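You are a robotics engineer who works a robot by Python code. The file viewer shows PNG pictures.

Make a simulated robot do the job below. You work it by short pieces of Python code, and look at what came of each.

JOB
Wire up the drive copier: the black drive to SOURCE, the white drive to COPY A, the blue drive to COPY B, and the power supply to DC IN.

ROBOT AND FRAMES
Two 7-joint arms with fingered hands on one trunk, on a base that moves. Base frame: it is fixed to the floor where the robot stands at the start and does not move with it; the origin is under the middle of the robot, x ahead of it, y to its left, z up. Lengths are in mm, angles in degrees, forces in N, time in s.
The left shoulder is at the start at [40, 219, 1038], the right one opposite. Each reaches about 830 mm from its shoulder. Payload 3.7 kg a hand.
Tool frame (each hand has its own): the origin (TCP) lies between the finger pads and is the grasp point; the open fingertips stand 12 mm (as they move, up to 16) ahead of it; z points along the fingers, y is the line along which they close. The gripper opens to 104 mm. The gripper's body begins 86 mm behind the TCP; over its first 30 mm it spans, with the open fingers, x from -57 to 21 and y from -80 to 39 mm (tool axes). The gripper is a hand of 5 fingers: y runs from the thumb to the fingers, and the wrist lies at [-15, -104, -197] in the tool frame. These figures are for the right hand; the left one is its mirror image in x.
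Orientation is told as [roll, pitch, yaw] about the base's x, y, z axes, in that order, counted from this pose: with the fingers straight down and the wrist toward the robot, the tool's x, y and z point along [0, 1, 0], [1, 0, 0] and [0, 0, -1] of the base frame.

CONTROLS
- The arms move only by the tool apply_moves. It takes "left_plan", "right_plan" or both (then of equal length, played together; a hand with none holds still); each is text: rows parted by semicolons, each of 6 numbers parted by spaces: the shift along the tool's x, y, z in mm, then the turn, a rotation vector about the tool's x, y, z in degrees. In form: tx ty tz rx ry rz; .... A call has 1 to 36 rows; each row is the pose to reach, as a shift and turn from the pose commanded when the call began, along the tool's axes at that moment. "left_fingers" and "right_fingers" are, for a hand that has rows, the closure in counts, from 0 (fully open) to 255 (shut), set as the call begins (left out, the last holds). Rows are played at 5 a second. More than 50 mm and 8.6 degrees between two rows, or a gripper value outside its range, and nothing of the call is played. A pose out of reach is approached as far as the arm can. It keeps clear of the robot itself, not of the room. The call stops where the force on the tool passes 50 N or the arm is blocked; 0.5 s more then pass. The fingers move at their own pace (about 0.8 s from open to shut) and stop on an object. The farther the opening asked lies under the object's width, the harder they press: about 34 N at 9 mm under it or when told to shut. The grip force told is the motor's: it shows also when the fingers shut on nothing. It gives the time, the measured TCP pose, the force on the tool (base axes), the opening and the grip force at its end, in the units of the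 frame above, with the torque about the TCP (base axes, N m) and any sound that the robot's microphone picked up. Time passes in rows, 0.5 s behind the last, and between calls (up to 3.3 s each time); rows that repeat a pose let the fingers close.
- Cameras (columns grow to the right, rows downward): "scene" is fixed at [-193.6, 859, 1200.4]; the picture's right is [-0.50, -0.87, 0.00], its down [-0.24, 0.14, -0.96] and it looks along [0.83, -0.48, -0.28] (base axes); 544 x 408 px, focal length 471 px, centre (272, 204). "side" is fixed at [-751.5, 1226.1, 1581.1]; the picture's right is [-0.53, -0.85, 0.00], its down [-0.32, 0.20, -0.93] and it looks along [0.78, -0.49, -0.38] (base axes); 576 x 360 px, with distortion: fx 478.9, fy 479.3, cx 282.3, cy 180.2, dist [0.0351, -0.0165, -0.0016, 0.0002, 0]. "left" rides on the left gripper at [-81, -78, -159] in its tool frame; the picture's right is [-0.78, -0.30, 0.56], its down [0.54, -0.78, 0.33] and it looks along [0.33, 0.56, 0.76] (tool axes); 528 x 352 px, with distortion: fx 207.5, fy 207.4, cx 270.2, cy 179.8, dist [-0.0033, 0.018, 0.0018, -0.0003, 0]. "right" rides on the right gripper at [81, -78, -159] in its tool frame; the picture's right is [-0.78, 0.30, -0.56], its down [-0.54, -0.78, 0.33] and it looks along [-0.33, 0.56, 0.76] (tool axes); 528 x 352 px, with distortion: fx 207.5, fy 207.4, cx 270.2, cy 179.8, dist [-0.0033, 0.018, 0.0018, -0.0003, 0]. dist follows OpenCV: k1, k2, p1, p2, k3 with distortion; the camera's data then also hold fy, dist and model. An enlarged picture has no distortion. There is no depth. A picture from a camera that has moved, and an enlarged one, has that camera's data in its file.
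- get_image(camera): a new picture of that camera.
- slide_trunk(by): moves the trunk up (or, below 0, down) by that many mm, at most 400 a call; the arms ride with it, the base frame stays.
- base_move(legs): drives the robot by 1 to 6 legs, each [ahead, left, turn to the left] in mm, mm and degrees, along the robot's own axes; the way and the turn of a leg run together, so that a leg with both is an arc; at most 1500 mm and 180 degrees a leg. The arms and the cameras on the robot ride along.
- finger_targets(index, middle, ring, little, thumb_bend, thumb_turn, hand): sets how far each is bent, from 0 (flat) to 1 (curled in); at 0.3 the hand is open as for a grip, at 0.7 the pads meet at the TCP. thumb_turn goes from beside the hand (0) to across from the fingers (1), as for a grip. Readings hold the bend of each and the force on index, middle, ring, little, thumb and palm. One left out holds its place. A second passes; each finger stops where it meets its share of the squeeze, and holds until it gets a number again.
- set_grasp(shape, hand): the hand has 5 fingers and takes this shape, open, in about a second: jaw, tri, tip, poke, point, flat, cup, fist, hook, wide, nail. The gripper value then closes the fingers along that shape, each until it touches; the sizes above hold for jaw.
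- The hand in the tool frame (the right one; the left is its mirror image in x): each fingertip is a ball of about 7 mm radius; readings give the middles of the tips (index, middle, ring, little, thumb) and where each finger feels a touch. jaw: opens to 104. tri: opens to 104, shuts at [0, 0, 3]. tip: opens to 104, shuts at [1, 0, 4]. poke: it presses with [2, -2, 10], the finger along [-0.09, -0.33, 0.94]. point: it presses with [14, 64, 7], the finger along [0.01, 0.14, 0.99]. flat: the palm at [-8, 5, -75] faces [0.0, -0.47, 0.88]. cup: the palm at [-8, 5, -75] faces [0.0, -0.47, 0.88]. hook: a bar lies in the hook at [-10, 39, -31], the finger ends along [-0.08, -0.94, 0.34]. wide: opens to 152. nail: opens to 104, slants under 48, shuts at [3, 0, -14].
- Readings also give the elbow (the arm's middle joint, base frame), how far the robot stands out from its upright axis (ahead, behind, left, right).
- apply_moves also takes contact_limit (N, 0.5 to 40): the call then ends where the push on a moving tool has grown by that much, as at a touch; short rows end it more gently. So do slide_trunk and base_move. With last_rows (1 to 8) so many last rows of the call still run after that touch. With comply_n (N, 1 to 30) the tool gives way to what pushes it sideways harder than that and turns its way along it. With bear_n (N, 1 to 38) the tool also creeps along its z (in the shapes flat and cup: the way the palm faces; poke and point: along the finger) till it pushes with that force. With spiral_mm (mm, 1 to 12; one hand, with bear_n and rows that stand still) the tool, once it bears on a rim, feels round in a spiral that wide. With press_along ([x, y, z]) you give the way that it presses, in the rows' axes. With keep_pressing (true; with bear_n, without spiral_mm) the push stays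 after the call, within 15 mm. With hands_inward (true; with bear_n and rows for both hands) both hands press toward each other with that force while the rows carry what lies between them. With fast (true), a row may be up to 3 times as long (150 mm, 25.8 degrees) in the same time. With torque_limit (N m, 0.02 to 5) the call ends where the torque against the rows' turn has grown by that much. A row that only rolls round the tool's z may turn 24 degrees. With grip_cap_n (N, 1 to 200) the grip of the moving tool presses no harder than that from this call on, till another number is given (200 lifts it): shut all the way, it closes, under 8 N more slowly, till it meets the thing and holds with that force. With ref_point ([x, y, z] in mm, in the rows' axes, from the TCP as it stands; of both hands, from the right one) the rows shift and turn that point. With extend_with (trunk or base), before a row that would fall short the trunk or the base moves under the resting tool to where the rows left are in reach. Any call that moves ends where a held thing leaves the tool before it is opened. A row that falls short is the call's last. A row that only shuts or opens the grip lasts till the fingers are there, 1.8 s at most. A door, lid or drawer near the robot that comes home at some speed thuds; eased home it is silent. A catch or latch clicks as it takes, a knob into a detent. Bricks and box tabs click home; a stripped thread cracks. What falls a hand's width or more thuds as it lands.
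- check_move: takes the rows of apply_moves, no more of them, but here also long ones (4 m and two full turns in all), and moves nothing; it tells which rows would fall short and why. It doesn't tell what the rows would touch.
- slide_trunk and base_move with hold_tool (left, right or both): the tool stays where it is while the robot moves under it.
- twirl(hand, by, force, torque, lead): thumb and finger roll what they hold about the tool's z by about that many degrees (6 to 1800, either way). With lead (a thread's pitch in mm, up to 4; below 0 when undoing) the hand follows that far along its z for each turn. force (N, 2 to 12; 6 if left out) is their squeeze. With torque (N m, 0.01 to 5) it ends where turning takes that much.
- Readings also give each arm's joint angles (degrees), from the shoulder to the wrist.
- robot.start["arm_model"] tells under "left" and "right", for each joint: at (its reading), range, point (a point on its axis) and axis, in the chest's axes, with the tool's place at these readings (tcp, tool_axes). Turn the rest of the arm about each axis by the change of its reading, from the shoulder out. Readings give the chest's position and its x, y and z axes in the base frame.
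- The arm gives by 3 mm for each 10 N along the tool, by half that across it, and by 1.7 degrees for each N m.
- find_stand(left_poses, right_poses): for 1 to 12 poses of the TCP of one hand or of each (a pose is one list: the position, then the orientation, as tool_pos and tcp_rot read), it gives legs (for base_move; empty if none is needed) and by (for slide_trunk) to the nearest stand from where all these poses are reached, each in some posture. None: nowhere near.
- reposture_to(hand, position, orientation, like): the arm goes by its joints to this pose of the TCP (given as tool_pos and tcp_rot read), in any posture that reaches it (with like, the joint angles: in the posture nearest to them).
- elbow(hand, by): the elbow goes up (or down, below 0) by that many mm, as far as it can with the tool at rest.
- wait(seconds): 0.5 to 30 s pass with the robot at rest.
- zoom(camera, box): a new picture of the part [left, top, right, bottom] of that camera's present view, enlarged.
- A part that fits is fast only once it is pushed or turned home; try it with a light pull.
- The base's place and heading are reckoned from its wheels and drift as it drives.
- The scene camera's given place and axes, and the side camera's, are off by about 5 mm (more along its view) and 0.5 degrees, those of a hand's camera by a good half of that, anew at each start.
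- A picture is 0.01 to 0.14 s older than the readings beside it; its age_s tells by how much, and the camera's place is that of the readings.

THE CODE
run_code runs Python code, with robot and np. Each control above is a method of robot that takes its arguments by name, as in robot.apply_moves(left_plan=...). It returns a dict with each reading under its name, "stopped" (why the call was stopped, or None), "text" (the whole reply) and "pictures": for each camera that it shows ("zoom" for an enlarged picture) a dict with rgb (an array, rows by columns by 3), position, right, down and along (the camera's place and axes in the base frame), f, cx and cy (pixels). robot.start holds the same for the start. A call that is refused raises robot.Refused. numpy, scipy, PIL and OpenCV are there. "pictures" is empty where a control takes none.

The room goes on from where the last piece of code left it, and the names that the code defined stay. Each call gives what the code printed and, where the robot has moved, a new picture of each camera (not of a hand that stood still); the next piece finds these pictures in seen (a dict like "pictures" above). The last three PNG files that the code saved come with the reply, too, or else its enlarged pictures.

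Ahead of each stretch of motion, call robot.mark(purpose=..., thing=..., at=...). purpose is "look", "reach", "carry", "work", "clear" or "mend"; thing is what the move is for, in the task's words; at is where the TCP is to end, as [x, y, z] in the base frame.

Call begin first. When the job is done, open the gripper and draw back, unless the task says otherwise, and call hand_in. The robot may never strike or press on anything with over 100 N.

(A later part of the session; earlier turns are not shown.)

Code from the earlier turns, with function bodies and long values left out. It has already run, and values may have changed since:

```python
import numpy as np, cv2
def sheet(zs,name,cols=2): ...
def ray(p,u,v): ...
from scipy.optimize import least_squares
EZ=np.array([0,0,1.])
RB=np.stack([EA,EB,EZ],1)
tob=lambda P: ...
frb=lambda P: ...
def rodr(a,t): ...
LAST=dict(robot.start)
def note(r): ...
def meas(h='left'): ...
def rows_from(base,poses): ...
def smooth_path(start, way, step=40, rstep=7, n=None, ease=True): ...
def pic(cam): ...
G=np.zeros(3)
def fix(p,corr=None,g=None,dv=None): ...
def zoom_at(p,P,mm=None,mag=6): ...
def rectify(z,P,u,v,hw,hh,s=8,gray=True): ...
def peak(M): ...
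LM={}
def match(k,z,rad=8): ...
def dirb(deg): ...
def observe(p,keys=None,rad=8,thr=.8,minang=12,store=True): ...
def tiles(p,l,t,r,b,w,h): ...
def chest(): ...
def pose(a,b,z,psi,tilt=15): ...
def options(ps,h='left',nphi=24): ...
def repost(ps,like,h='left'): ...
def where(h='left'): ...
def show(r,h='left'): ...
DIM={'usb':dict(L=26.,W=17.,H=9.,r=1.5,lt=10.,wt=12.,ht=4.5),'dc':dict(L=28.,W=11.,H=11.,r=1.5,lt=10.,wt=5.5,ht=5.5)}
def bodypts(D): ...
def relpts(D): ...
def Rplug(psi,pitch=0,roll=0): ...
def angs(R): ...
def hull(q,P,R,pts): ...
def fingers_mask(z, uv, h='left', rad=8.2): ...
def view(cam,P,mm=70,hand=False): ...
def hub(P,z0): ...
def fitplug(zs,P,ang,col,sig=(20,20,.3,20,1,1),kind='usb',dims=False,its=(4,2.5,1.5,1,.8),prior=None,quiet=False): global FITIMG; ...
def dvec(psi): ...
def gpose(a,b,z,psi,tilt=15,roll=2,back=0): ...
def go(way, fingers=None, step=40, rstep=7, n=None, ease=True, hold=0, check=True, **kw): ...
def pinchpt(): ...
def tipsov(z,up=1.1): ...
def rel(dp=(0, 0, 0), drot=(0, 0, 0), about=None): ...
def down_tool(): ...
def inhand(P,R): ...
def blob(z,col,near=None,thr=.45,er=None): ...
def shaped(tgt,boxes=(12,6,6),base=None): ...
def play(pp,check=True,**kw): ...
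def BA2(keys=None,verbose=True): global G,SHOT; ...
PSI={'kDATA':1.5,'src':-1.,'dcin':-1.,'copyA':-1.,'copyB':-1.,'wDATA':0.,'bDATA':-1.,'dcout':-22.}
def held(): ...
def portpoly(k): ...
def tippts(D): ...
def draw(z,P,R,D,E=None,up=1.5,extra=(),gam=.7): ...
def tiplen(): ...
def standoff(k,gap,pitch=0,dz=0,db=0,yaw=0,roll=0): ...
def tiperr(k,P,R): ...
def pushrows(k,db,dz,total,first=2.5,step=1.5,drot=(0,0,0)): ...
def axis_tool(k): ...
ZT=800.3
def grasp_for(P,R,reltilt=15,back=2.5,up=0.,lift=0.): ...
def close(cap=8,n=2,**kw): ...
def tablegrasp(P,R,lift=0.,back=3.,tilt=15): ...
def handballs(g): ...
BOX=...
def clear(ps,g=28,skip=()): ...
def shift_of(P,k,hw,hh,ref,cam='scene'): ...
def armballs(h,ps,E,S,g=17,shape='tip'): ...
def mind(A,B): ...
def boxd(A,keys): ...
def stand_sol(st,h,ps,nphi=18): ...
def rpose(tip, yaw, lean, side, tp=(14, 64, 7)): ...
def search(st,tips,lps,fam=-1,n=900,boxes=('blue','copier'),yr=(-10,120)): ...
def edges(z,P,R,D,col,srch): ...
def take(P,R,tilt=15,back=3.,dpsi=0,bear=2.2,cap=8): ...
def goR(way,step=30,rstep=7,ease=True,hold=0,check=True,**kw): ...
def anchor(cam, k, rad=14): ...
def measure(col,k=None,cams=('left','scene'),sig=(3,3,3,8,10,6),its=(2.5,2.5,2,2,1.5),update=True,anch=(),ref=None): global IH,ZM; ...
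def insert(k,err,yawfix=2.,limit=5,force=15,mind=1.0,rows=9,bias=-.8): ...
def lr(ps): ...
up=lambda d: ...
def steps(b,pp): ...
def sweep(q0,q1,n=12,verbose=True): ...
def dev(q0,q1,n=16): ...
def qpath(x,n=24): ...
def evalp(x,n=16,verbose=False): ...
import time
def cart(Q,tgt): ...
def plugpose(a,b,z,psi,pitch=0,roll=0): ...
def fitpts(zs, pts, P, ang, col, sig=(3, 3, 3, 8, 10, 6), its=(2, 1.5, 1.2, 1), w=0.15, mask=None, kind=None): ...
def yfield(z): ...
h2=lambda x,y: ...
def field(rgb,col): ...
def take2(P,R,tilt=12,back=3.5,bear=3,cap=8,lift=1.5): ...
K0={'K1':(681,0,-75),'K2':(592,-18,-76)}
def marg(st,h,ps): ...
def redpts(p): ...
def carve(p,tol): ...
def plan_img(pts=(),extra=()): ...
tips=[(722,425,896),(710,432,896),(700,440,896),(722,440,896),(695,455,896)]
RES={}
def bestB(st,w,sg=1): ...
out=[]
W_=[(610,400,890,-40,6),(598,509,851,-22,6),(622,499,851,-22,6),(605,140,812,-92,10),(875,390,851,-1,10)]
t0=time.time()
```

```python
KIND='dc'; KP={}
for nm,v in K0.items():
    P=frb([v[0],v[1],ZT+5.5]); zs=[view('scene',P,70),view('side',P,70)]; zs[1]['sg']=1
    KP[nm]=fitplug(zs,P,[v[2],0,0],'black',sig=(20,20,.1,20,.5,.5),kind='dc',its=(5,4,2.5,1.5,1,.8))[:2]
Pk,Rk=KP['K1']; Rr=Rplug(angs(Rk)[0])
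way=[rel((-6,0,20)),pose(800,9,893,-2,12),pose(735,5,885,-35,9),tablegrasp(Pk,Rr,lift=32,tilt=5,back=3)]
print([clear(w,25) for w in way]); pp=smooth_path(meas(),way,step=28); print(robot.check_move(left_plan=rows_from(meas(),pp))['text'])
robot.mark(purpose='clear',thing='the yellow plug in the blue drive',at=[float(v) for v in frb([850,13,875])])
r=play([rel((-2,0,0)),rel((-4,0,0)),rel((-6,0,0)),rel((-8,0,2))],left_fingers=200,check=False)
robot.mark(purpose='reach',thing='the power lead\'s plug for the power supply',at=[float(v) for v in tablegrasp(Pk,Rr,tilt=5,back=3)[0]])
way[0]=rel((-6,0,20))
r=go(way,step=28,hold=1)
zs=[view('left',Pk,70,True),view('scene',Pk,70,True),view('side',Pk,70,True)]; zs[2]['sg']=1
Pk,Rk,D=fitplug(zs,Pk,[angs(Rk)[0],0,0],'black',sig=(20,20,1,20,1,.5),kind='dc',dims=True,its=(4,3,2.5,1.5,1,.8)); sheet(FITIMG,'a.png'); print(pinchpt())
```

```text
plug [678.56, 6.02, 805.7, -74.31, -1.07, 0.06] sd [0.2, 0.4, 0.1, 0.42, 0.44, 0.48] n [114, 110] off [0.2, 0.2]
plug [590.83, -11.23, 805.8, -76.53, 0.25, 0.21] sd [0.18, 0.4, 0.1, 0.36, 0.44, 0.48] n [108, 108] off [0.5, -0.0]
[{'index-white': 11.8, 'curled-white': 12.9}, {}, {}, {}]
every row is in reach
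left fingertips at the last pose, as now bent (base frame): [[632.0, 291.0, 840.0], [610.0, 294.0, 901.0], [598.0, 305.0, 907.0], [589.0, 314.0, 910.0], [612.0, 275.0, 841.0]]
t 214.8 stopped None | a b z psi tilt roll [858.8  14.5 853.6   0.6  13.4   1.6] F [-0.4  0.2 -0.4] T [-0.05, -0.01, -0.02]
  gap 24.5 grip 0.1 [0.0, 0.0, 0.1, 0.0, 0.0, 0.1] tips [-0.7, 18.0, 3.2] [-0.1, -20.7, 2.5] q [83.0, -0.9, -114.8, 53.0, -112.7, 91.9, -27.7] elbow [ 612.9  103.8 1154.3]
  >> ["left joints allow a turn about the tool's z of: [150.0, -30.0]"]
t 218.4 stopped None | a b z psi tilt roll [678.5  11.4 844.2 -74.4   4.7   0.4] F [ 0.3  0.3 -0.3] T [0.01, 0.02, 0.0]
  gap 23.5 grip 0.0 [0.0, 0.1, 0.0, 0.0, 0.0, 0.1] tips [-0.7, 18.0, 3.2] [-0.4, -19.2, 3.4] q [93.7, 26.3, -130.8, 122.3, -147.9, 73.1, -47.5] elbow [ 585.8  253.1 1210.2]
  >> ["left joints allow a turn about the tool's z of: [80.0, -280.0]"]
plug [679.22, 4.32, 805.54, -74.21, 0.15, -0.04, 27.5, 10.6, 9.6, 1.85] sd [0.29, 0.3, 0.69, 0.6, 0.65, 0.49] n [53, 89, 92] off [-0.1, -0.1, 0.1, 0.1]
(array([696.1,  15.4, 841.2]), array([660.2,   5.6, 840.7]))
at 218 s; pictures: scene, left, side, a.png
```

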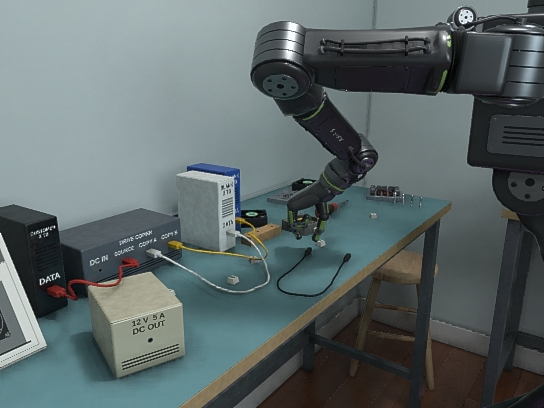

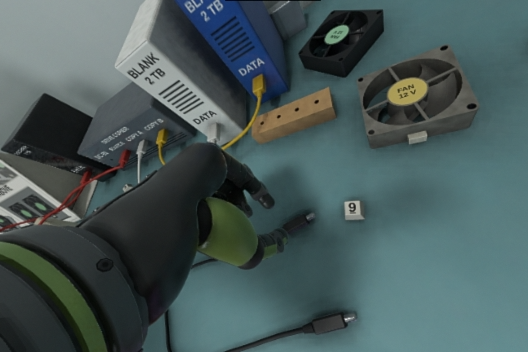

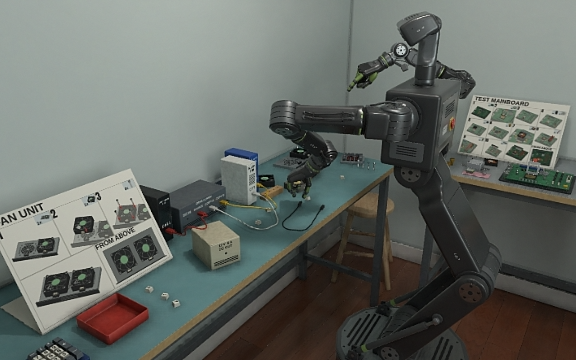

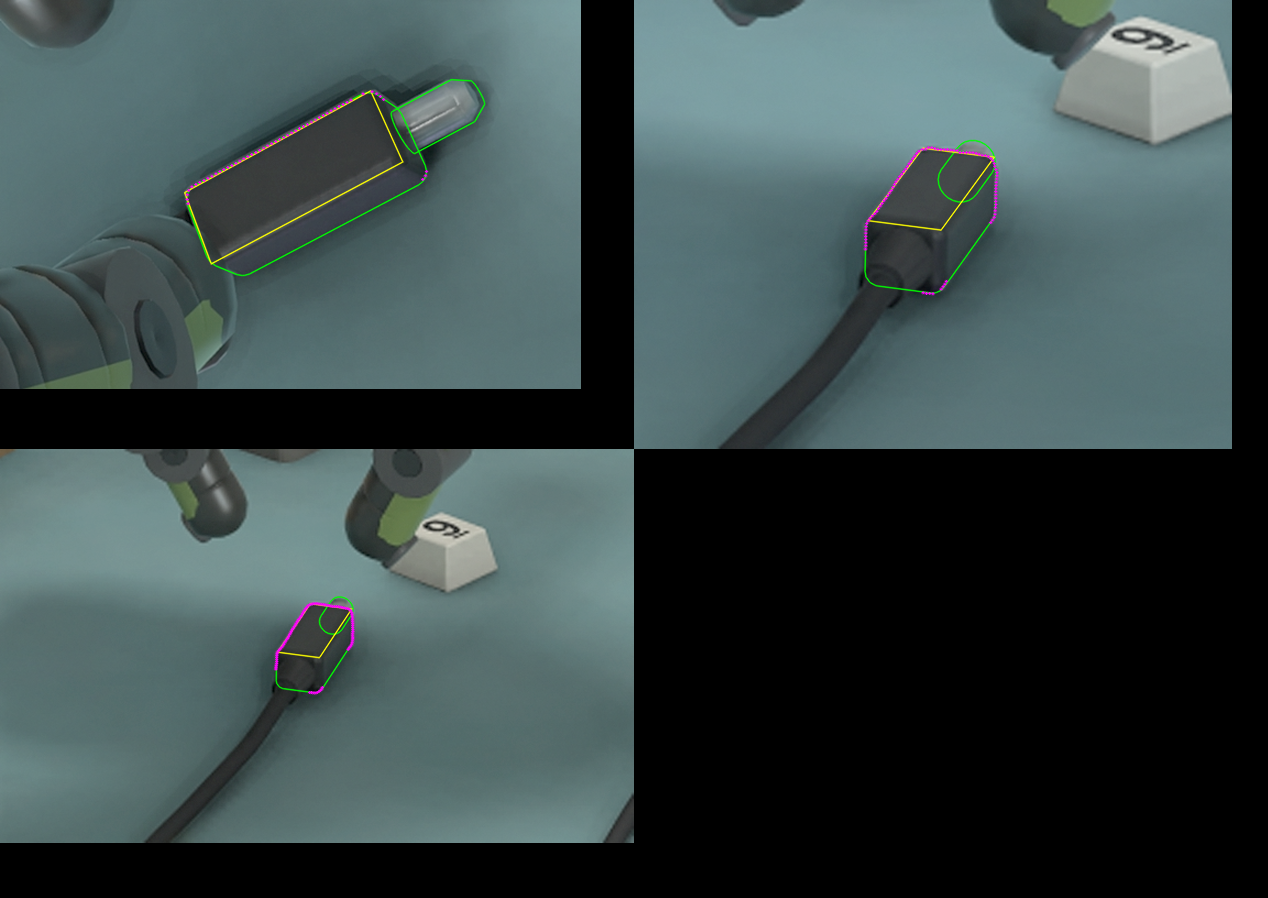

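```python
P,R=KP['K2']; zs=[view('left',P,70),view('scene',P,70),view('side',P,70)]; zs[2]['sg']=1
P,R,D2=fitplug(zs,P,[angs(R)[0],0,0],'black',sig=(20,20,1,20,1,.5),kind='dc',dims=True,its=(4,3,2.5,1.5,1,.8)); im=[FITIMG[0]]
for k in ('bDATA','copyB','wDATA'):
    Pp=LM[k]['P']-dirb(PSI[k])*13.8; z=view('left',Pp,70); im.append(draw(z,Pp,Rplug(PSI[k]),DIM['usb'],None,1.1))
sheet(im,'a.png')
```

```text
plug [591.62, -12.75, 805.65, -79.7, -0.13, -0.3, 26.67, 10.25, 10.53, 1.34] sd [0.11, 0.36, 0.72, 0.48, 0.64, 0.45] n [97, 111, 110] off [0.2, 0.1, 0.6, 0.1]
at 218 s; pictures: a.png
```

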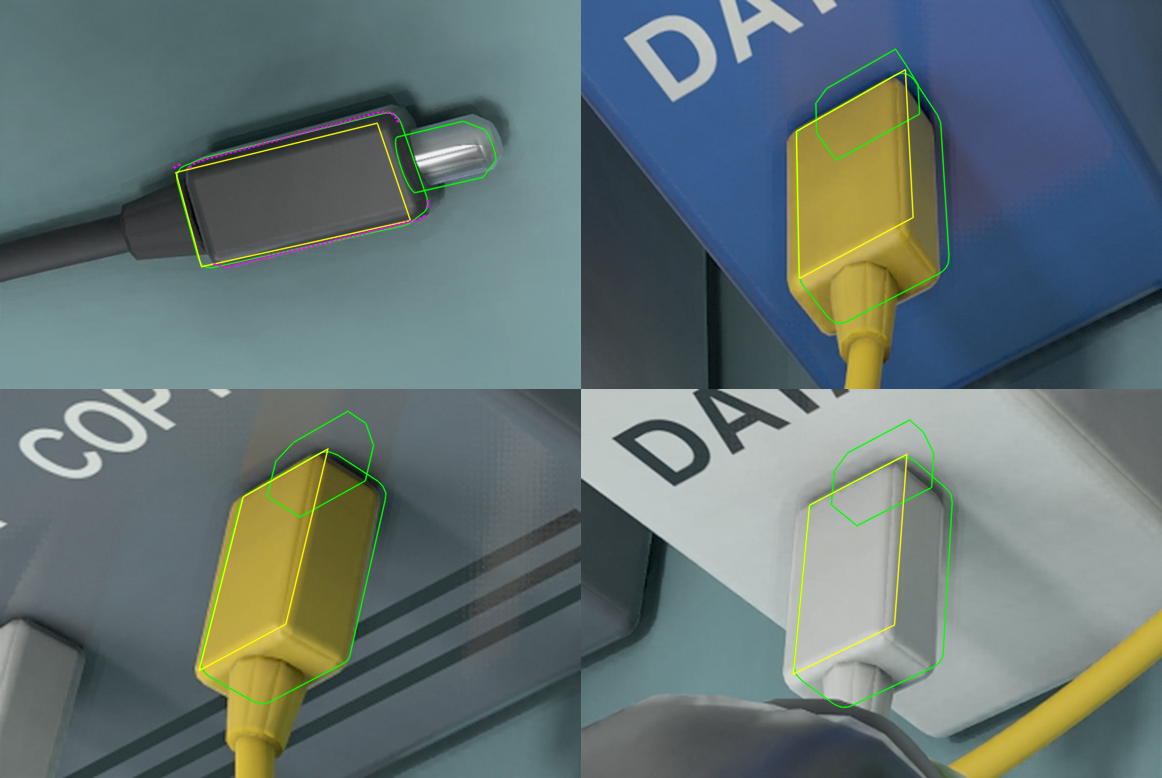

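```python
DIM['dc'].update(L=27.,W=10.3,H=10.3,r=1.6,lt=10.)
Pk=frb([679.0,4.6,805.5]); Rk=Rplug(-74.3); Pg=Pk+frb(dvec(-74.3+90))*(-.8)
Rr=Rplug(-74.3)
r=go([tablegrasp(Pg,Rr,lift=9,tilt=5,back=3),tablegrasp(Pg,Rr,lift=1.5,tilt=5,back=3)],step=5,ease=False,contact_limit=4); print(pinchpt())
if pinchpt()[1][2]<ZT+13.5:
    r=play([meas()]*3,check=False,bear_n=3,press_along=down_tool()); print(pinchpt())
    r=close(8,3,bear_n=3,press_along=down_tool())
IH=inhand(Pk,Rk); print(IH[0])
P,R=measure('black',cams=('left','scene','side'),sig=(3,3,.5,6,2,2))
```

```text
t 220.9 stopped None | a b z psi tilt roll [681.1   8.2 814.8 -74.4   5.    0.2] F [ 0.3  0.4 -0.1] T [-0.01, -0.03, 0.03]
  gap 23.5 grip 0.1 [0.0, 0.1, 0.0, 0.0, 0.1, 0.0] tips [-0.7, 18.0, 3.2] [-0.4, -19.2, 3.4] q [89.3, 25.0, -131.7, 118.3, -151.4, 71.7, -46.1] elbow [ 588.7  245.2 1189.1]
  >> ["left joints allow a turn about the tool's z of: [20.0, -280.0]"]
(array([698.7,  12.2, 811.7]), array([662.8,   2.4, 811.4]))
t 221.9 stopped None | a b z psi tilt roll [681.9   7.4 811.3 -74.4   5.1   0.3] F [0.5 0.1 3.6] T [0.03, -0.06, -0.01]
  gap 23.7 grip 0.1 [2.7, 0.0, 0.0, 0.0, 0.1, 0.0] tips [0.0, 17.9, 4.0] [-0.4, -19.2, 3.4] q [88.9, 24.8, -131.8, 117.9, -151.9, 71.8, -45.9] elbow [ 587.3  246.  1184. ]
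  >> ["left joints allow a turn about the tool's z of: [20.0, -280.0]"]
(array([699.3,  11.9, 807.4]), array([663.6,   1.6, 807.8]))
t 223.0 stopped None | a b z psi tilt roll [681.6   8.1 813.1 -74.4   5.1   0.5] F [2.8 0.1 2.8] T [-0.01, -0.03, 0.01]
  gap 0.0 grip 7.8 [5.8, 0.0, 0.0, 0.0, 2.8, 0.0] tips [-1.3, 9.9, 5.9] [0.6, -11.7, 4.2] q [89.0, 24.9, -131.8, 118.0, -151.9, 71.8, -45.9] elbow [ 584.7  243.7 1186.5]
  >> ["left joints allow a turn about the tool's z of: [20.0, -280.0]"]
(array([691.6,   9.1, 807.4]), array([670.3,   5.2, 808.8])) ['left_touch: [[-1.1, 5.0, 5.9], -, -, -, [0.6, -6.2, 3.9]]']
[-2.  -3.5  7.8]
plug [683.16, 3.41, 805.24, -84.87, -0.26, -3.4] sd [0.18, 0.28, 0.31, 0.74, 0.83, 1.7] n [38, 41, 46] off [-0.1, 0.2, -0.2, 0.6]
inhand [-4.3  0.2  8.3] was [-2.  -3.5  7.8] turned [-10.6  -0.3  -3.4]
at 223 s; pictures: scene, left, side, a.png
```

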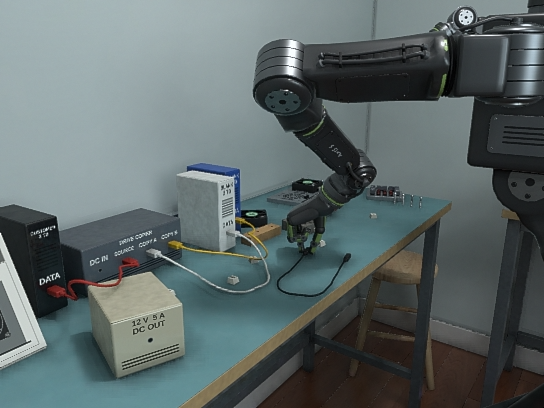

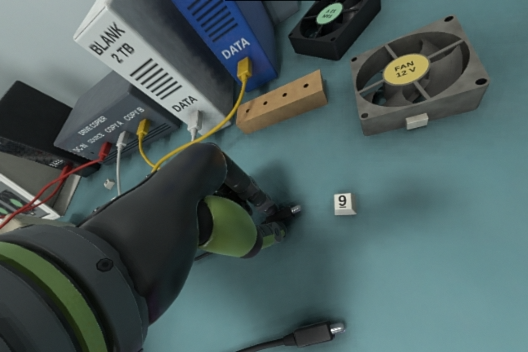

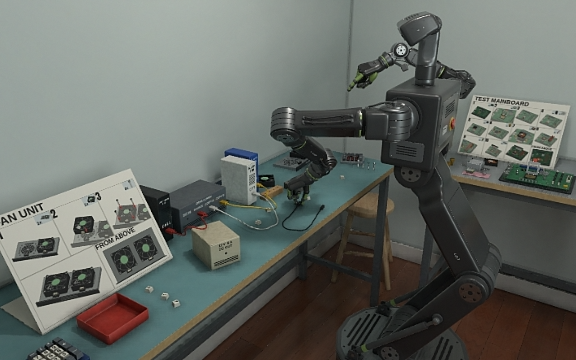

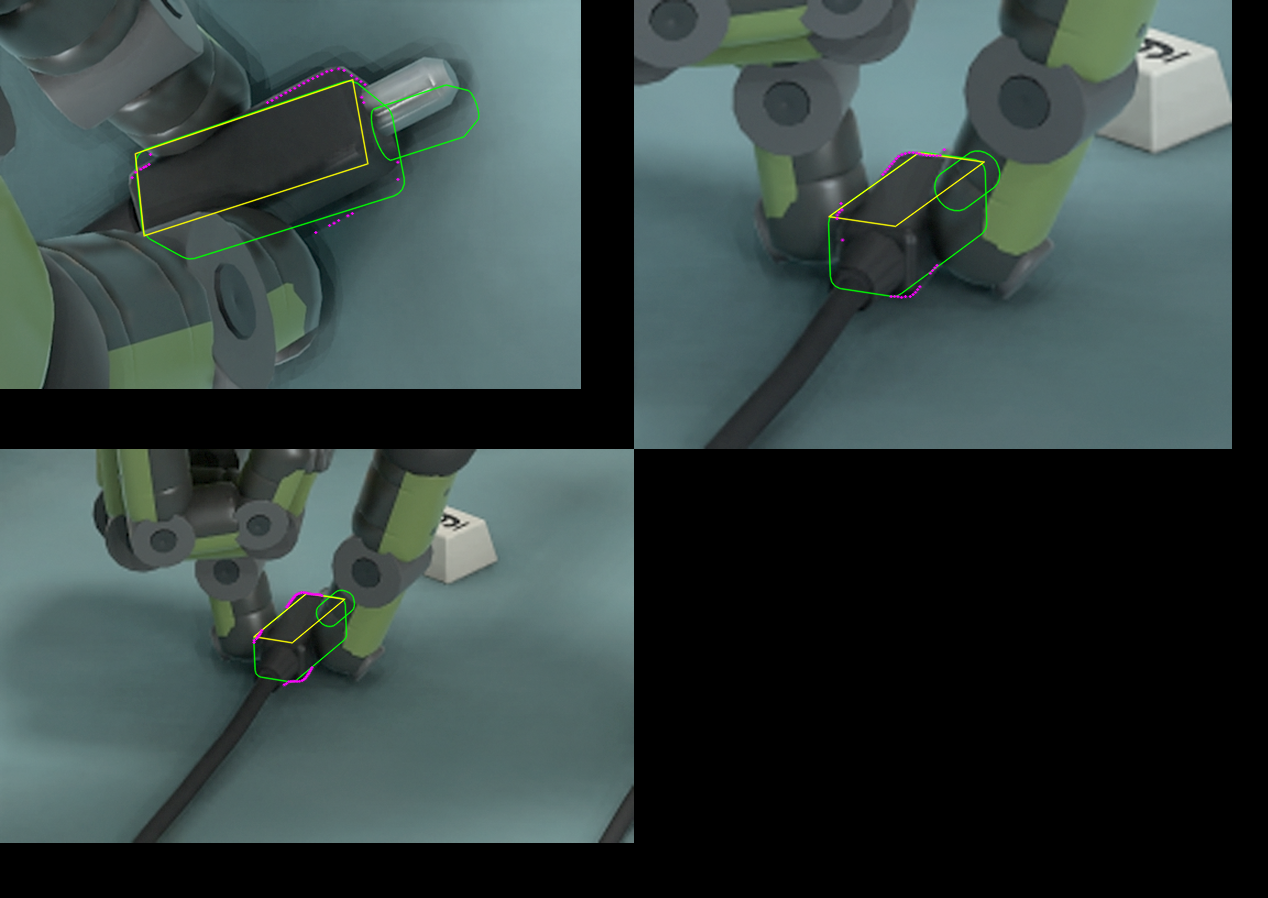

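```python
IH=(np.array([-3.2,-.5,7.8]),meas()[1].T@Rplug(-75.5,0,0))
robot.mark(purpose='carry',thing='the power lead\'s plug to the power supply\'s DC OUT',at=[float(v) for v in standoff('dcout',10)[0]])
way=[plugpose(678,9,830,-75),plugpose(668,26,875,-68),plugpose(655,55,905,-55)]
pp=[rel((0,0,0)),rel((0,0,1))]+smooth_path(rel((0,0,1)),way,step=14,rstep=5)
r=play(pp+[pp[-1]],left_fingers=255,grip_cap_n=24); print(pinchpt(),[l for l in r['text'].split('\n') if l.startswith('left_touch')])
Ph,Rh=held(); zl=view('left',Ph+Rh[:,0]*4,55,True); zc=view('scene',Ph,70,True)
sheet([draw(zl,Ph,Rh,DIM['dc'],None,1.1,gam=.6),draw(zc,Ph,Rh,DIM['dc'],None,1.1,gam=.6)],'a.png')
```

```text
t 225.9 stopped None | a b z psi tilt roll [652.   58.1 910.1 -53.8   5.1   0.2] F [ 0.2 -0.2  0.2] T [-0.0, 0.02, 0.04]
  gap 3.7 grip 24.0 [24.1, 0.0, 0.0, 0.0, 24.2, 0.1] tips [-0.8, 8.7, 4.3] [0.0, -9.8, 2.9] q [99.9, 33.2, -124.0, 132.9, -132.9, 88.7, -36.9] elbow [ 564.3  283.2 1240.4]
  >> ["left joints allow a turn about the tool's z of: [80.0, -260.0]"]
(array([659.8,  62.3, 905.9]), array([644.3,  52.1, 907.2])) ['left_touch: [[-0.5, 5.8, 3.4], -, -, -, [-0.6, -5.0, 2.4]]']
at 226 s; pictures: scene, left, side, a.png
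```

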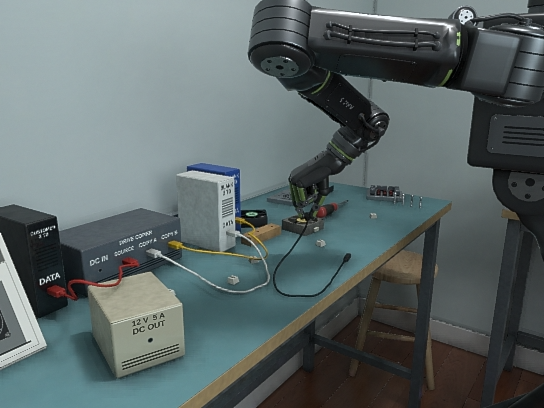

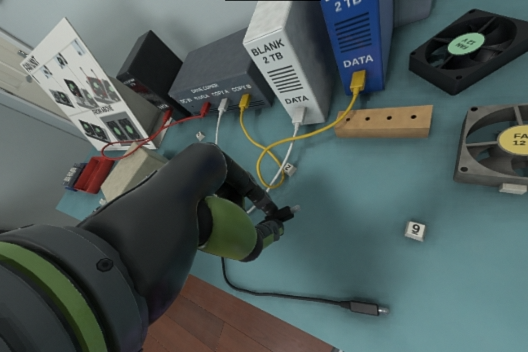

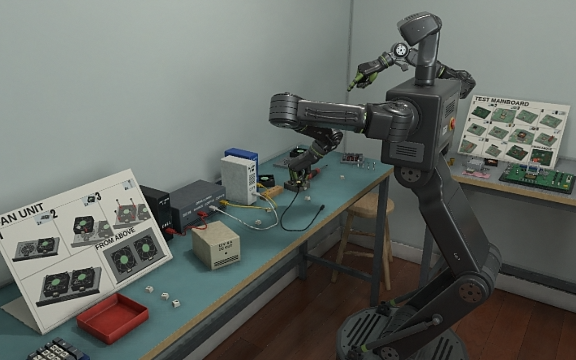

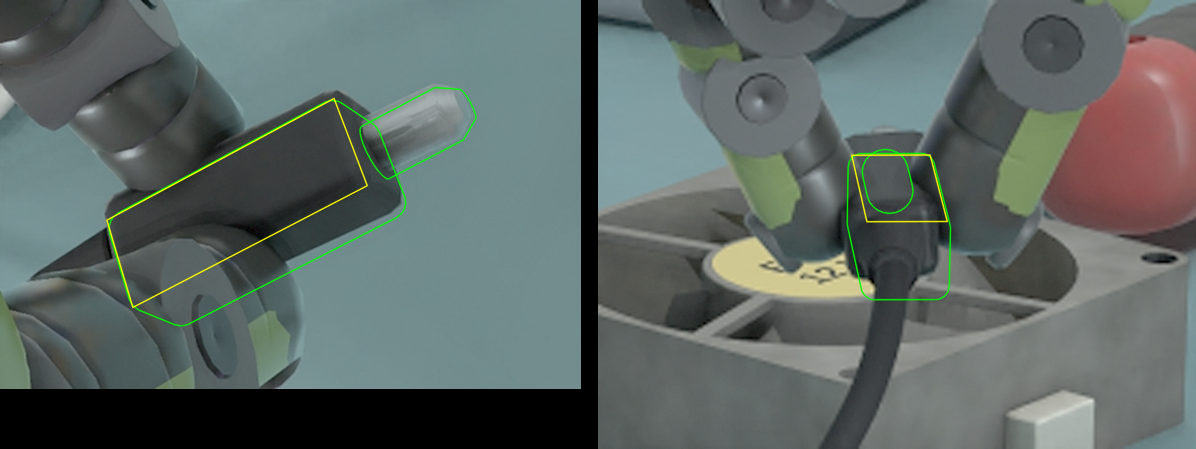

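```python
G_old=np.array(G,float).copy(); print(G)
r=note(robot.base_move(legs=[[-16,311,0]])); show(r); print(r['robot x, y, heading'],tob(chest()[0]))
```

```text
[-0.8 -1.3 -0.6]
t 228.6 stopped None | a b z psi tilt roll [624.1 373.6 912.4 -53.8   5.1   0.1] F [ 0.9  0.  -0.4] T [0.01, -0.04, -0.02]
  gap 3.2 grip 23.9 [22.3, 0.1, 0.0, 0.0, 22.3, 0.0] tips [-0.8, 8.7, 4.3] [-1.9, -9.8, 1.8] q [100.0, 33.3, -124.0, 132.9, -132.8, 88.7, -37.0] elbow [ 535.8  597.1 1244.5]
[134.8, 287.8, 26.3] [ 242.8  204.8 1202.9]
at 229 s; pictures: scene, right, left, side
```

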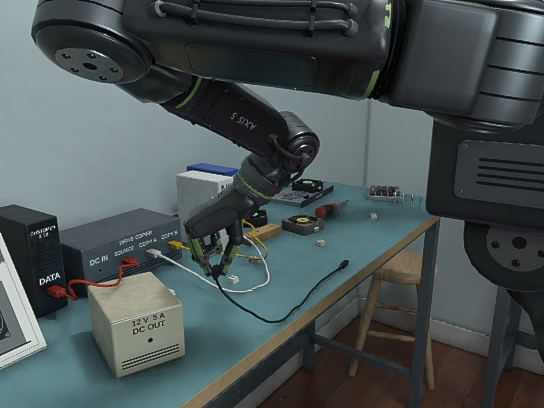

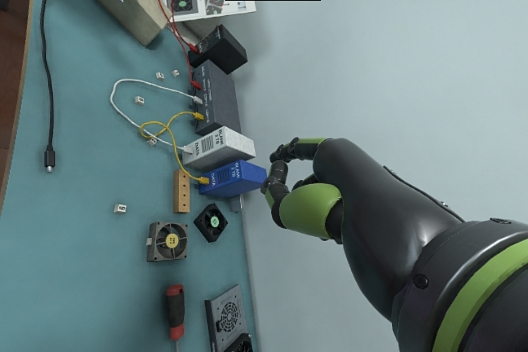

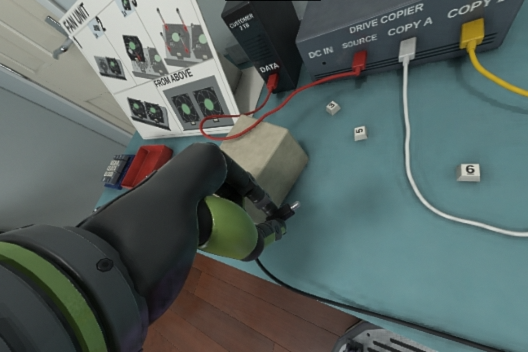

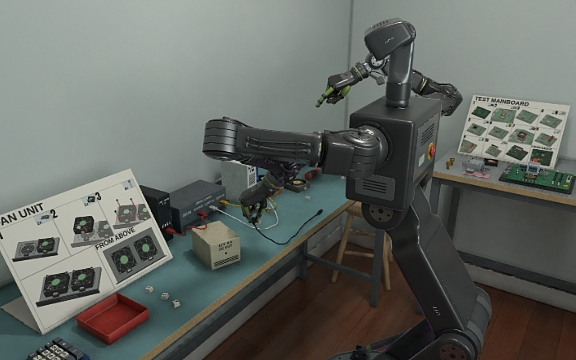

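```python
OBS=[]
for cam in('left','right'):
    p=pic(cam)
    for k in ('dcin','key3','key5','key6','key2','key9','h1','h4','fanU','key8'):
        z=zoom_at(p,LM[k]['P'],70)
        if z is None: continue
        uv,m,d=match(k,z,14); print(cam,k,round(float(m),2),np.round(d,1))
        if m>.85: OBS.append((cam,k,z,uv))
def Tmap(x,P):
    o=np.array([290,9,0.]); return rodr(EZ,np.radians(x[2]))@(P-o)+o+[x[0],x[1],0]
def rs(x):
    out=[]
    for cam,k,z,uv in OBS:
        o,d=ray(fix(z),*uv); out+=list(np.cross(Tmap(x,LM[k]['P'])-o,d)*(1 if cam=='left' else .4))
    return np.r_[out,x[2]/1.5]
s=least_squares(rs,np.zeros(3)); print(s.x,np.round(s.fun,1))
for k in('dcout','dcin'): print(k,tob(Tmap(s.x,LM[k]['P'])-LM[k]['P']))
print(LM['dcout'].keys())
```

```text
left dcin 0.97 [ 3.3 -2.9]
left key3 0.95 [ 1.8 -3.5]
left key5 0.95 [ 1.7 -3.3]
left key6 0.72 [ 3.  -5.5]
right dcin 0.95 [ 5.5 -2.3]
right key3 0.97 [ 2.4 -2.4]
right key5 0.98 [ 2.6 -2.3]
right key6 0.74 [ 4.  -4.6]
right key2 0.91 [ 8.1 -7.3]
right key9 0.96 [ 2.3 -1.9]
right h1 0.83 [ 2.5 -2. ]
right h4 0.98 [ 2.5 -1.9]
[ 5.  -1.1  0.1] [ 0.1 -0.1 -0.   0.3 -0.1  0.1  0.4  0.2  0.3 -0.2  0.2  0.2 -0.2  0.2
  0.2 -0.2  0.2  0.2 -1.2 -1.7 -1.8 -0.3  0.7  0.2 -0.4  0.5  0.   0.1]
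dcout [ 3.1 -2.4  0. ]
dcin [ 3.3 -2.   0. ]
dict_keys(['P', 'u', 'v', 'hw', 'hh', 'ref', 'zs'])
at 229 s; pictures: 1121_zoom.png, 1122_zoom.png, 1123_zoom.png
```

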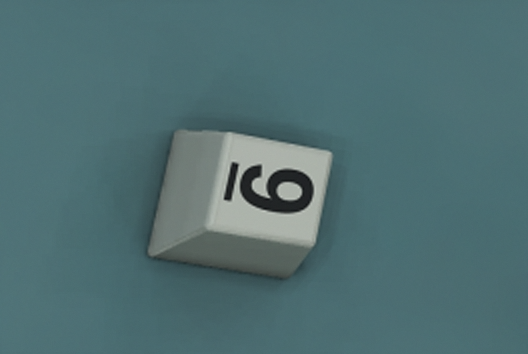

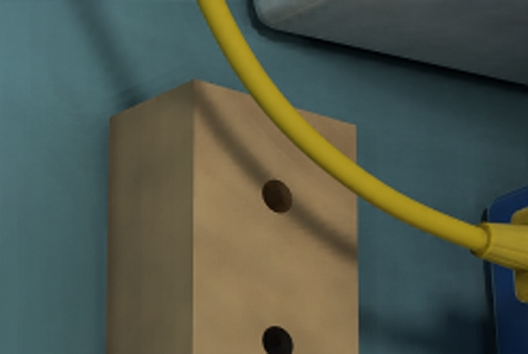

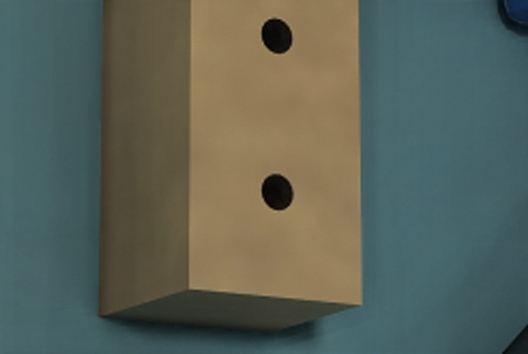

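```python
OBS=[o for o in OBS if o[1]!='key2']; s=least_squares(rs,np.zeros(3)); X=s.x; print(X)
Rx=rodr(EZ,np.radians(X[2]))
for k in LM:
    LM[k]['P']=Tmap(X,LM[k]['P']); LM[k]['u']=Rx@LM[k]['u']; LM[k]['v']=Rx@LM[k]['v']
for k in PSI: PSI[k]+=X[2]
for k,(a,b,yaw,ha,hb,top) in list(BOX.items()):
    p=tob(Tmap(X,frb([a,b,0]))); BOX[k]=(p[0],p[1],yaw+X[2],ha,hb,top)
g2=Rx@np.array([G[0],G[1],0])+[X[0],X[1],0]; G=np.array([g2[0],g2[1],G[2]+X[2]]); print(G)
print(observe(pic('scene'),['dcout','dcin','key9','h1','h4'],store=False)); print(observe(pic('left'),['dcin','key3','key5','key6'],store=False))
ims=[]
for k in('key2','key6'):
    L=LM[k]; z=view('right',L['P'],80); a=rectify(z,L['P'],L['u'],L['v'],20,20); ref=L['ref']
    def rgb(a):
        a=np.array(a,np.float32); a=(a-a.min())/(np.ptp(a)+1e-6)*255; a=a.astype(np.uint8); return {'rgb':a if a.ndim==3 else np.dstack([a]*3)}
    ims+=[rgb(a),rgb(ref)]
sheet(ims,'a.png')
sheet([view('right',frb([720,150,810]),300),view('scene',frb([580,170,810]),420)],'b.png')
print(tob(LM['dcout']['P']),PSI['dcout'])
```

```text
[ 2.2  0.3 -0.1]
[ 1.5 -1.  -0.7]
{'dcout': (1.0, np.float64(0.0), np.float64(0.0)), 'dcin': (0.97, np.float64(0.2), np.float64(0.1)), 'key9': (0.94, np.float64(0.1), np.float64(-0.1)), 'h1': (0.64, np.float64(6.1), np.float64(-0.9)), 'h4': (0.97, np.float64(-0.2), np.float64(0.1))}
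{'dcin': (0.98, np.float64(-0.2), np.float64(-0.3)), 'key3': (0.97, np.float64(-0.2), np.float64(-0.4)), 'key5': (0.96, np.float64(-0.1), np.float64(-0.3)), 'key6': (0.72, np.float64(1.4), np.float64(-2.6))}
[641.5 491.2 845.2] -22.129439610303507
at 229 s; pictures: a.png, b.png
```

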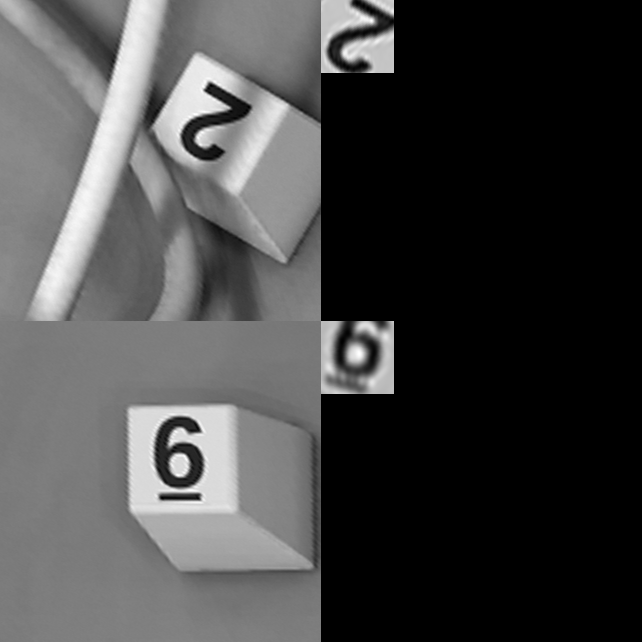

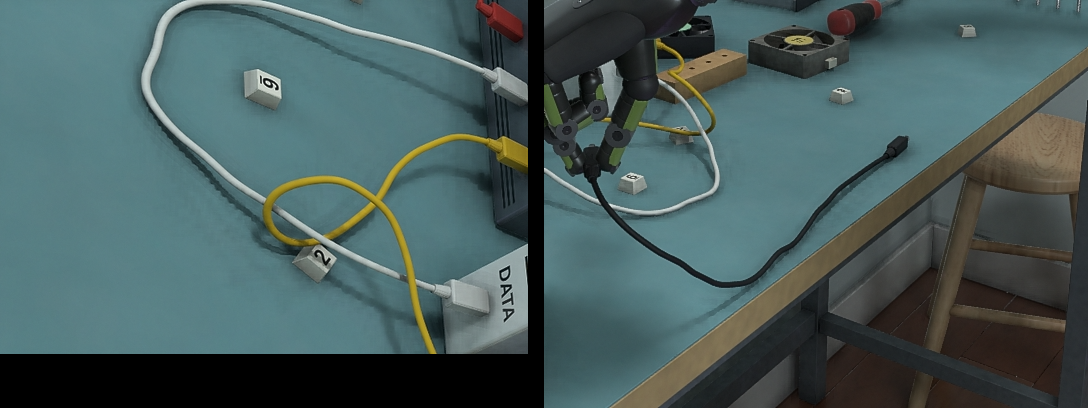

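```python
c,A=chest(); st=(tob(c)[0],tob(c)[1],np.degrees(np.arctan2((RB.T@A)[1,0],(RB.T@A)[0,0])),c[2]); print(st)
Ph,Rh=held()
lps=[standoff('dcout',10),standoff('dcout',-10)]
LB=[]
for p_ in lps:
    s,S=stand_sol(st,'left',p_,36); s=s[(s[:,5]>0)&(s[:,2]<0)&(s[:,0]>0)]; LB.append(armballs('left',p_,s[0,8:],S)); print(np.round(s[0]))
LB=np.vstack(LB); out=[]
for tip in [(712,432,896),(700,445,896)]:
  for yaw in (40,60,80,100):
    for lean in (-10,0,12):
      for side in (0,10,20):
        p_=rpose(tip,yaw,lean,side); s,S=stand_sol(st,'right',p_,18); s=s[(s[:,5]<0)&(s[:,2]<-40)&(s[:,0]>30)&(s[:,4]>0)]
        if not len(s): continue
        q=s[0]; Ab=armballs('right',p_,q[8:],S,40,'point')
        out.append((int(q[7]),int(mind(Ab,LB)),int(boxd(Ab,['white','blue','copier','black','poster'])),tip,yaw,lean,side,np.round(q[:7]).astype(int).tolist()))
out=[o for o in out if o[1]>35]; out.sort(reverse=True)
for o in out[:25]: print(o)
p,R=meas('right'); print(tob(p),np.round(RB.T@R,2),LAST['right_joint angles'])
```

```text
(np.float64(242.78807419215278), np.float64(204.7827166292745), np.float64(2.5319399331566292), np.float64(1202.9))
[  83.   53. -117.  127. -138.   97.  -28.   17.  465.  675. 1169.]
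[  83.   50. -116.  123. -136.   96.  -29.   19.  477.  665. 1170.]
(37, 41, 130, (712, 432, 896), 60, -10, 20, [64, 14, -85, 84, 72, -34, 15])
(36, 41, 116, (712, 432, 896), 80, 0, 20, [62, 13, -82, 77, 91, -33, -29])
(33, 52, 93, (712, 432, 896), 80, -10, 20, [73, 10, -97, 68, 127, -31, -45])
(32, 41, 109, (700, 445, 896), 80, -10, 20, [74, 9, -99, 70, 125, -29, -42])
(30, 44, 115, (712, 432, 896), 80, -10, 10, [77, 7, -96, 67, 113, -40, -30])
(28, 47, 84, (712, 432, 896), 100, 0, 20, [73, 6, -94, 57, 133, -42, -76])
(28, 36, 98, (700, 445, 896), 100, 0, 20, [73, 5, -95, 59, 133, -39, -74])
(25, 40, 111, (712, 432, 896), 100, 0, 10, [76, 2, -93, 57, 120, -48, -62])
(24, 37, 118, (712, 432, 896), 80, -10, 0, [80, 2, -95, 63, 105, -50, -22])
(22, 60, 66, (712, 432, 896), 100, -10, 20, [70, -1, -90, 42, 138, -56, -79])
(22, 49, 79, (700, 445, 896), 100, -10, 20, [71, -1, -91, 45, 138, -53, -77])
(18, 54, 99, (712, 432, 896), 100, -10, 10, [74, -4, -89, 40, 127, -61, -68])
(18, 45, 111, (700, 445, 896), 100, -10, 10, [74, -4, -91, 43, 127, -58, -66])
(12, 52, 100, (712, 432, 896), 100, -10, 0, [77, -11, -88, 32, 118, -69, -61])
(12, 43, 107, (700, 445, 896), 100, -10, 0, [77, -11, -89, 35, 118, -66, -59])
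[ 638.2 -142.6 1164.7] [[-0.8  0.5  0.4]
 [ 0.6  0.8 -0. ]
 [-0.4  0.2 -0.9]] [114.5, 100.2, -85.4, 121.1, 111.3, -63.9, -37.0]
at 229 s; pictures: none, as the robot has not moved
```

```python
IH=(np.array([-3.0,-.5,6.2]),meas()[1].T@Rplug(-55,2,0))
wayL=[plugpose(620,440,922,-42),plugpose(606,497,900,-27),standoff('dcout',17,dz=14),standoff('dcout',12)]
RT=dict(yaw=85,lean=-6,side=14)
wayR=[rpose((690,200,1040),70,5,12),rpose((712,405,950),**RT),rpose((712,432,916),**RT)]
N=24
ppL=smooth_path(meas(),wayL,n=18); ppL=ppL+[ppL[-1]]*(N-18); ppR=smooth_path(meas('right'),wayR,n=N)
print(steps(meas(),ppL),steps(meas('right'),ppR))
El=tob(LAST['left_elbow']); 
for i in range(0,N,2):
    sl,S1=stand_sol(st,'left',ppL[i],18); sl=sl[(sl[:,5]>0)&(sl[:,2]<0)&(sl[:,0]>0)]; sr,S2=stand_sol(st,'right',ppR[i],18); sr=sr[(sr[:,5]<0)&(sr[:,2]<-40)&(sr[:,0]>30)]
    if len(sl) and len(sr):
        Ar=armballs('right',ppR[i],sr[0,8:],S2,40,'point'); print(i,np.round(tob(ppL[i][0])),np.round(tob(ppR[i][0])),int(mind(armballs('left',ppL[i],sl[0,8:],S1),Ar)),int(boxd(Ar,['white','blue','copier','psu'])),clear(ppL[i],5))
    else: print(i,len(sl),len(sr))
print(robot.check_move(left_plan=rows_from(meas(),ppL),right_plan=rows_from(meas('right'),ppR))['text'])
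```

```text
(np.float64(15.603977112343983), np.float64(2.385841806244703)) (np.float64(27.746238478031543), np.float64(2.2557995425126))
0 [624. 378. 914.] [ 639. -135. 1161.] 318 294 {}
2 [623. 401. 922.] [ 645.  -96. 1142.] 300 263 {}
4 3 0
6 [617. 447. 928.] [ 659.   -1. 1096.] 243 207 {}
8 [612. 469. 924.] [ 666.   47. 1074.] 218 189 {}
10 [606. 487. 916.] [ 674.   94. 1052.] 192 175 {}
12 [603. 500. 905.] [ 682.  142. 1030.] 162 149 {}
14 [601. 507. 878.] [ 692.  191. 1010.] 123 136 {}
16 [604. 507. 855.] [703. 242. 991.] 80 143 {}
18 [606. 506. 851.] [713. 291. 971.] 53 100 {}
20 [606. 506. 851.] [720. 334. 945.] 45 63 {}
22 [606. 506. 851.] [720. 362. 913.] 45 30 {}
every row is in reach
left fingertips at the last pose, as now bent (base frame): [[352.0, 715.0, 846.0], [340.0, 704.0, 908.0], [323.0, 701.0, 914.0], [311.0, 699.0, 917.0], [355.0, 696.0, 848.0]]
right fingertips at the last pose, as now bent (base frame): [[481.0, 679.0, 919.0], [534.0, 612.0, 956.0], [551.0, 614.0, 959.0], [563.0, 617.0, 961.0], [491.0, 644.0, 939.0]]
at 229 s; pictures: scene, side
```

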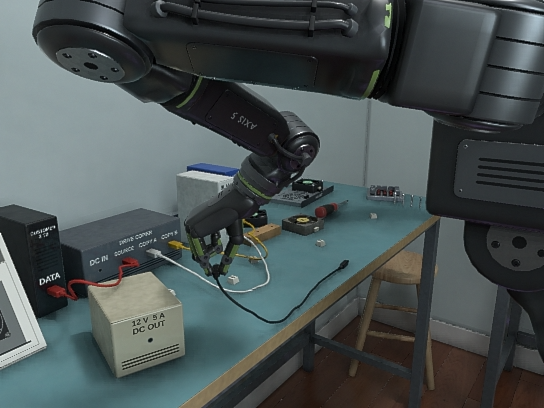

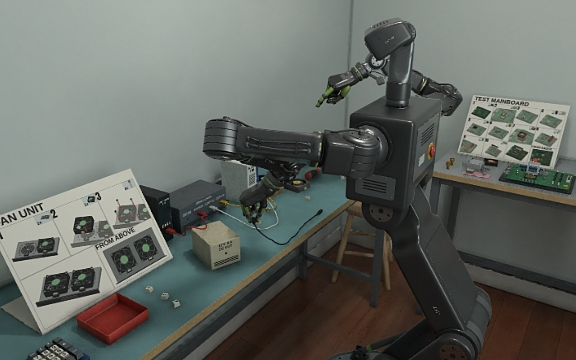

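```python
r=note(robot.apply_moves(left_plan=rows_from(meas(),ppL),right_plan=rows_from(meas('right'),ppR))); show(r)
p,R=meas('right'); print(tob(p+R@np.array(r['right_fingertips'][0])),r['right_joint angles'],r['right_contact_force'])
Ph,Rh=held(); zl=view('left',Ph+Rh[:,0]*8,60,True); zc=view('scene',Ph+Rh[:,0]*12,70,True); zd=view('side',Ph+Rh[:,0]*12,70,True)
sheet([draw(z,Ph,Rh,DIM['dc'],None,1.1,gam=.6,extra=[portpoly('dcout')]) for z in (zl,zc,zd)],'a.png')
```

```text
t 234.7 stopped None | a b z psi tilt roll [605.5 506.4 849.9 -20.8   3.3   0.1] F [ 0.2 -0.3  0.3] T [0.05, -0.01, 0.02]
  gap 2.9 grip 23.5 [23.2, 0.1, 0.0, 0.1, 23.2, 0.1] tips [-0.6, 8.3, 3.9] [-2.2, -10.7, 3.1] q [88.4, 48.4, -125.7, 125.3, -134.3, 93.3, -24.1] elbow [ 485.1  663.9 1195. ]
  >> ["left joints allow a turn about the tool's z of: [40.0, -240.0]", "right joints allow a turn about the tool's z of: [10.0, -40.0]"]
[713.8 428.8 919. ] [73.4, 9.5, -90.6, 68.3, 111.8, -39.9, -39.2] [-0.4, -0.3, 1.2]
at 235 s; pictures: scene, right, left, side, a.png
```

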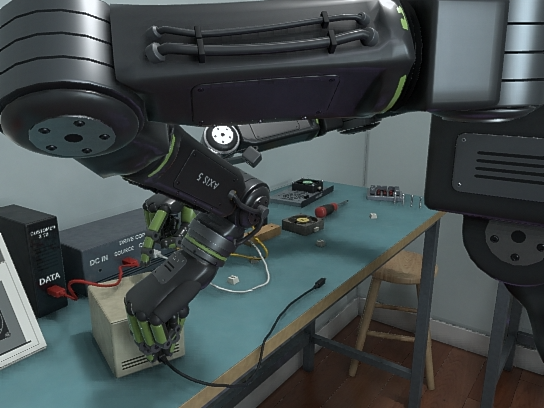

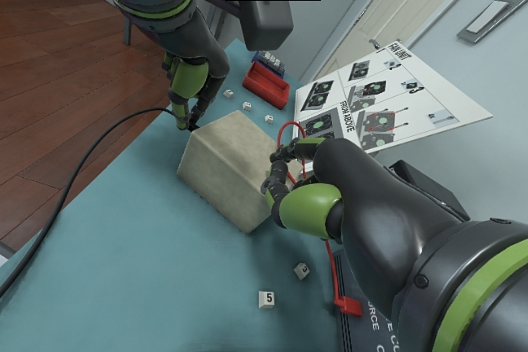

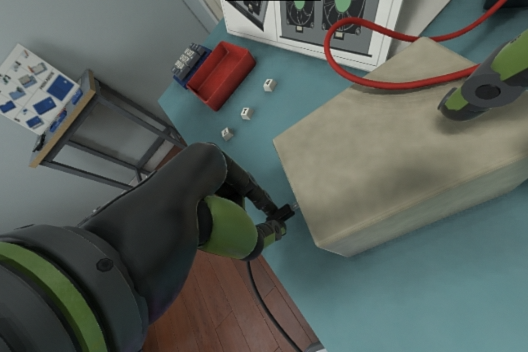

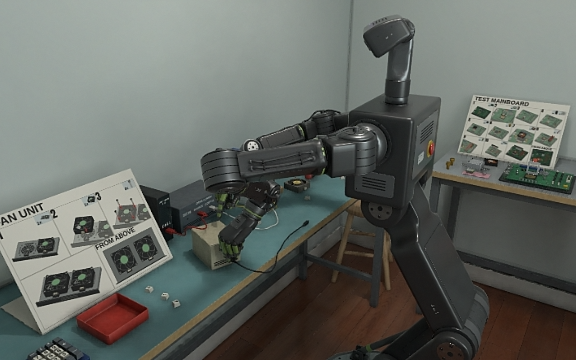

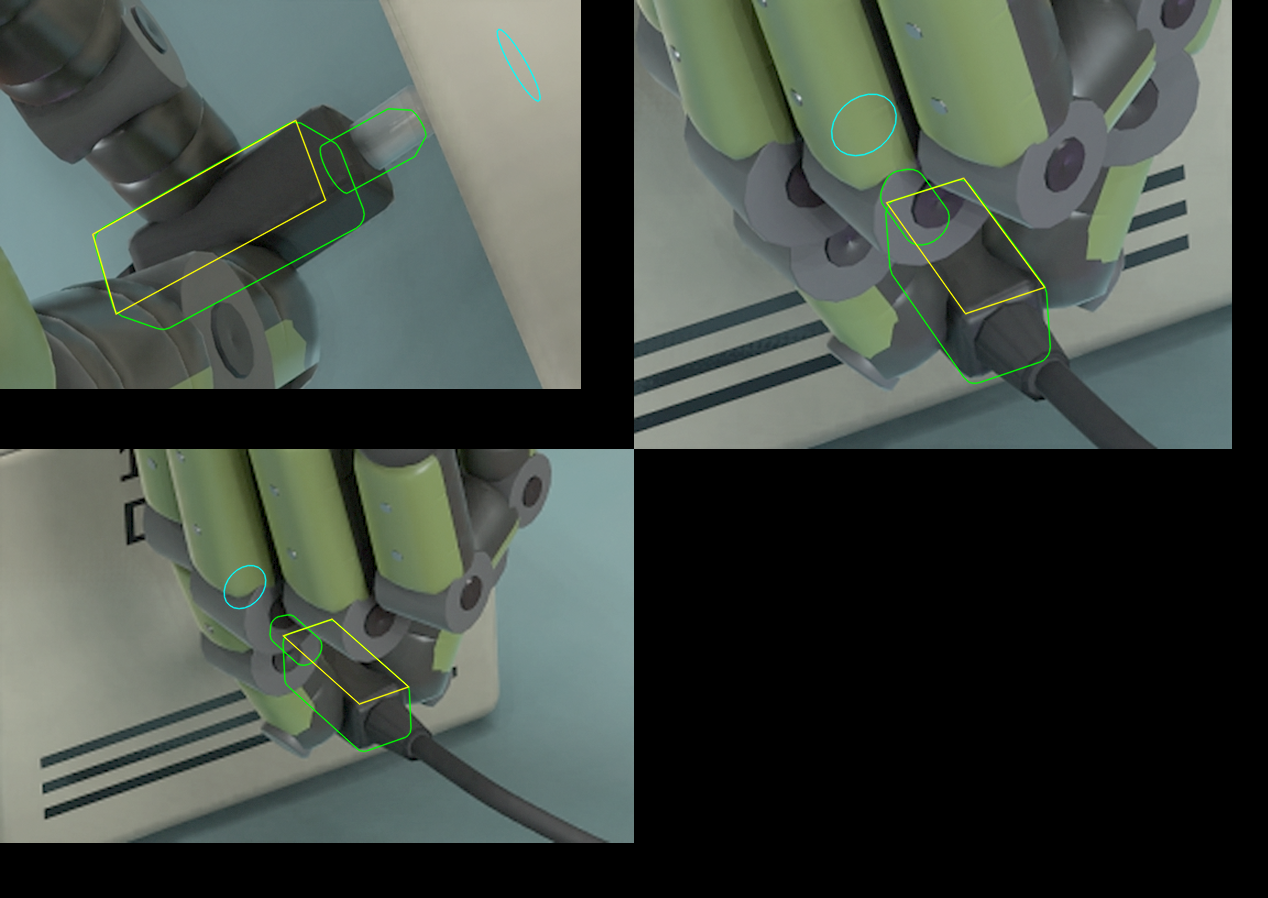

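```python
zl=view('left',Ph+Rh[:,0]*8,50,True); zc=view('scene',Ph-Rh[:,0]*10,40,True); zd=view('side',Ph-Rh[:,0]*10,50,True); zr=view('right',Ph+Rh[:,0]*0,70,True)
def big(z,up=2,gam=.5,grid=True):
    im=cv2.resize(z['rgb'],None,fx=up,fy=up,interpolation=cv2.INTER_CUBIC); im=np.clip(255*(im/255.)**gam*1.15,0,255).astype(np.uint8); return {'rgb':im}
sheet([big(zl),big(zc)],'a.png',1); sheet([big(zr),big(zd)],'b.png',1)
print([z['rgb'].shape for z in(zl,zc,zr,zd)])
```

```text
[(354, 528, 3), (408, 544, 3), (354, 528, 3), (358, 576, 3)]
at 235 s; pictures: a.png, b.png
```

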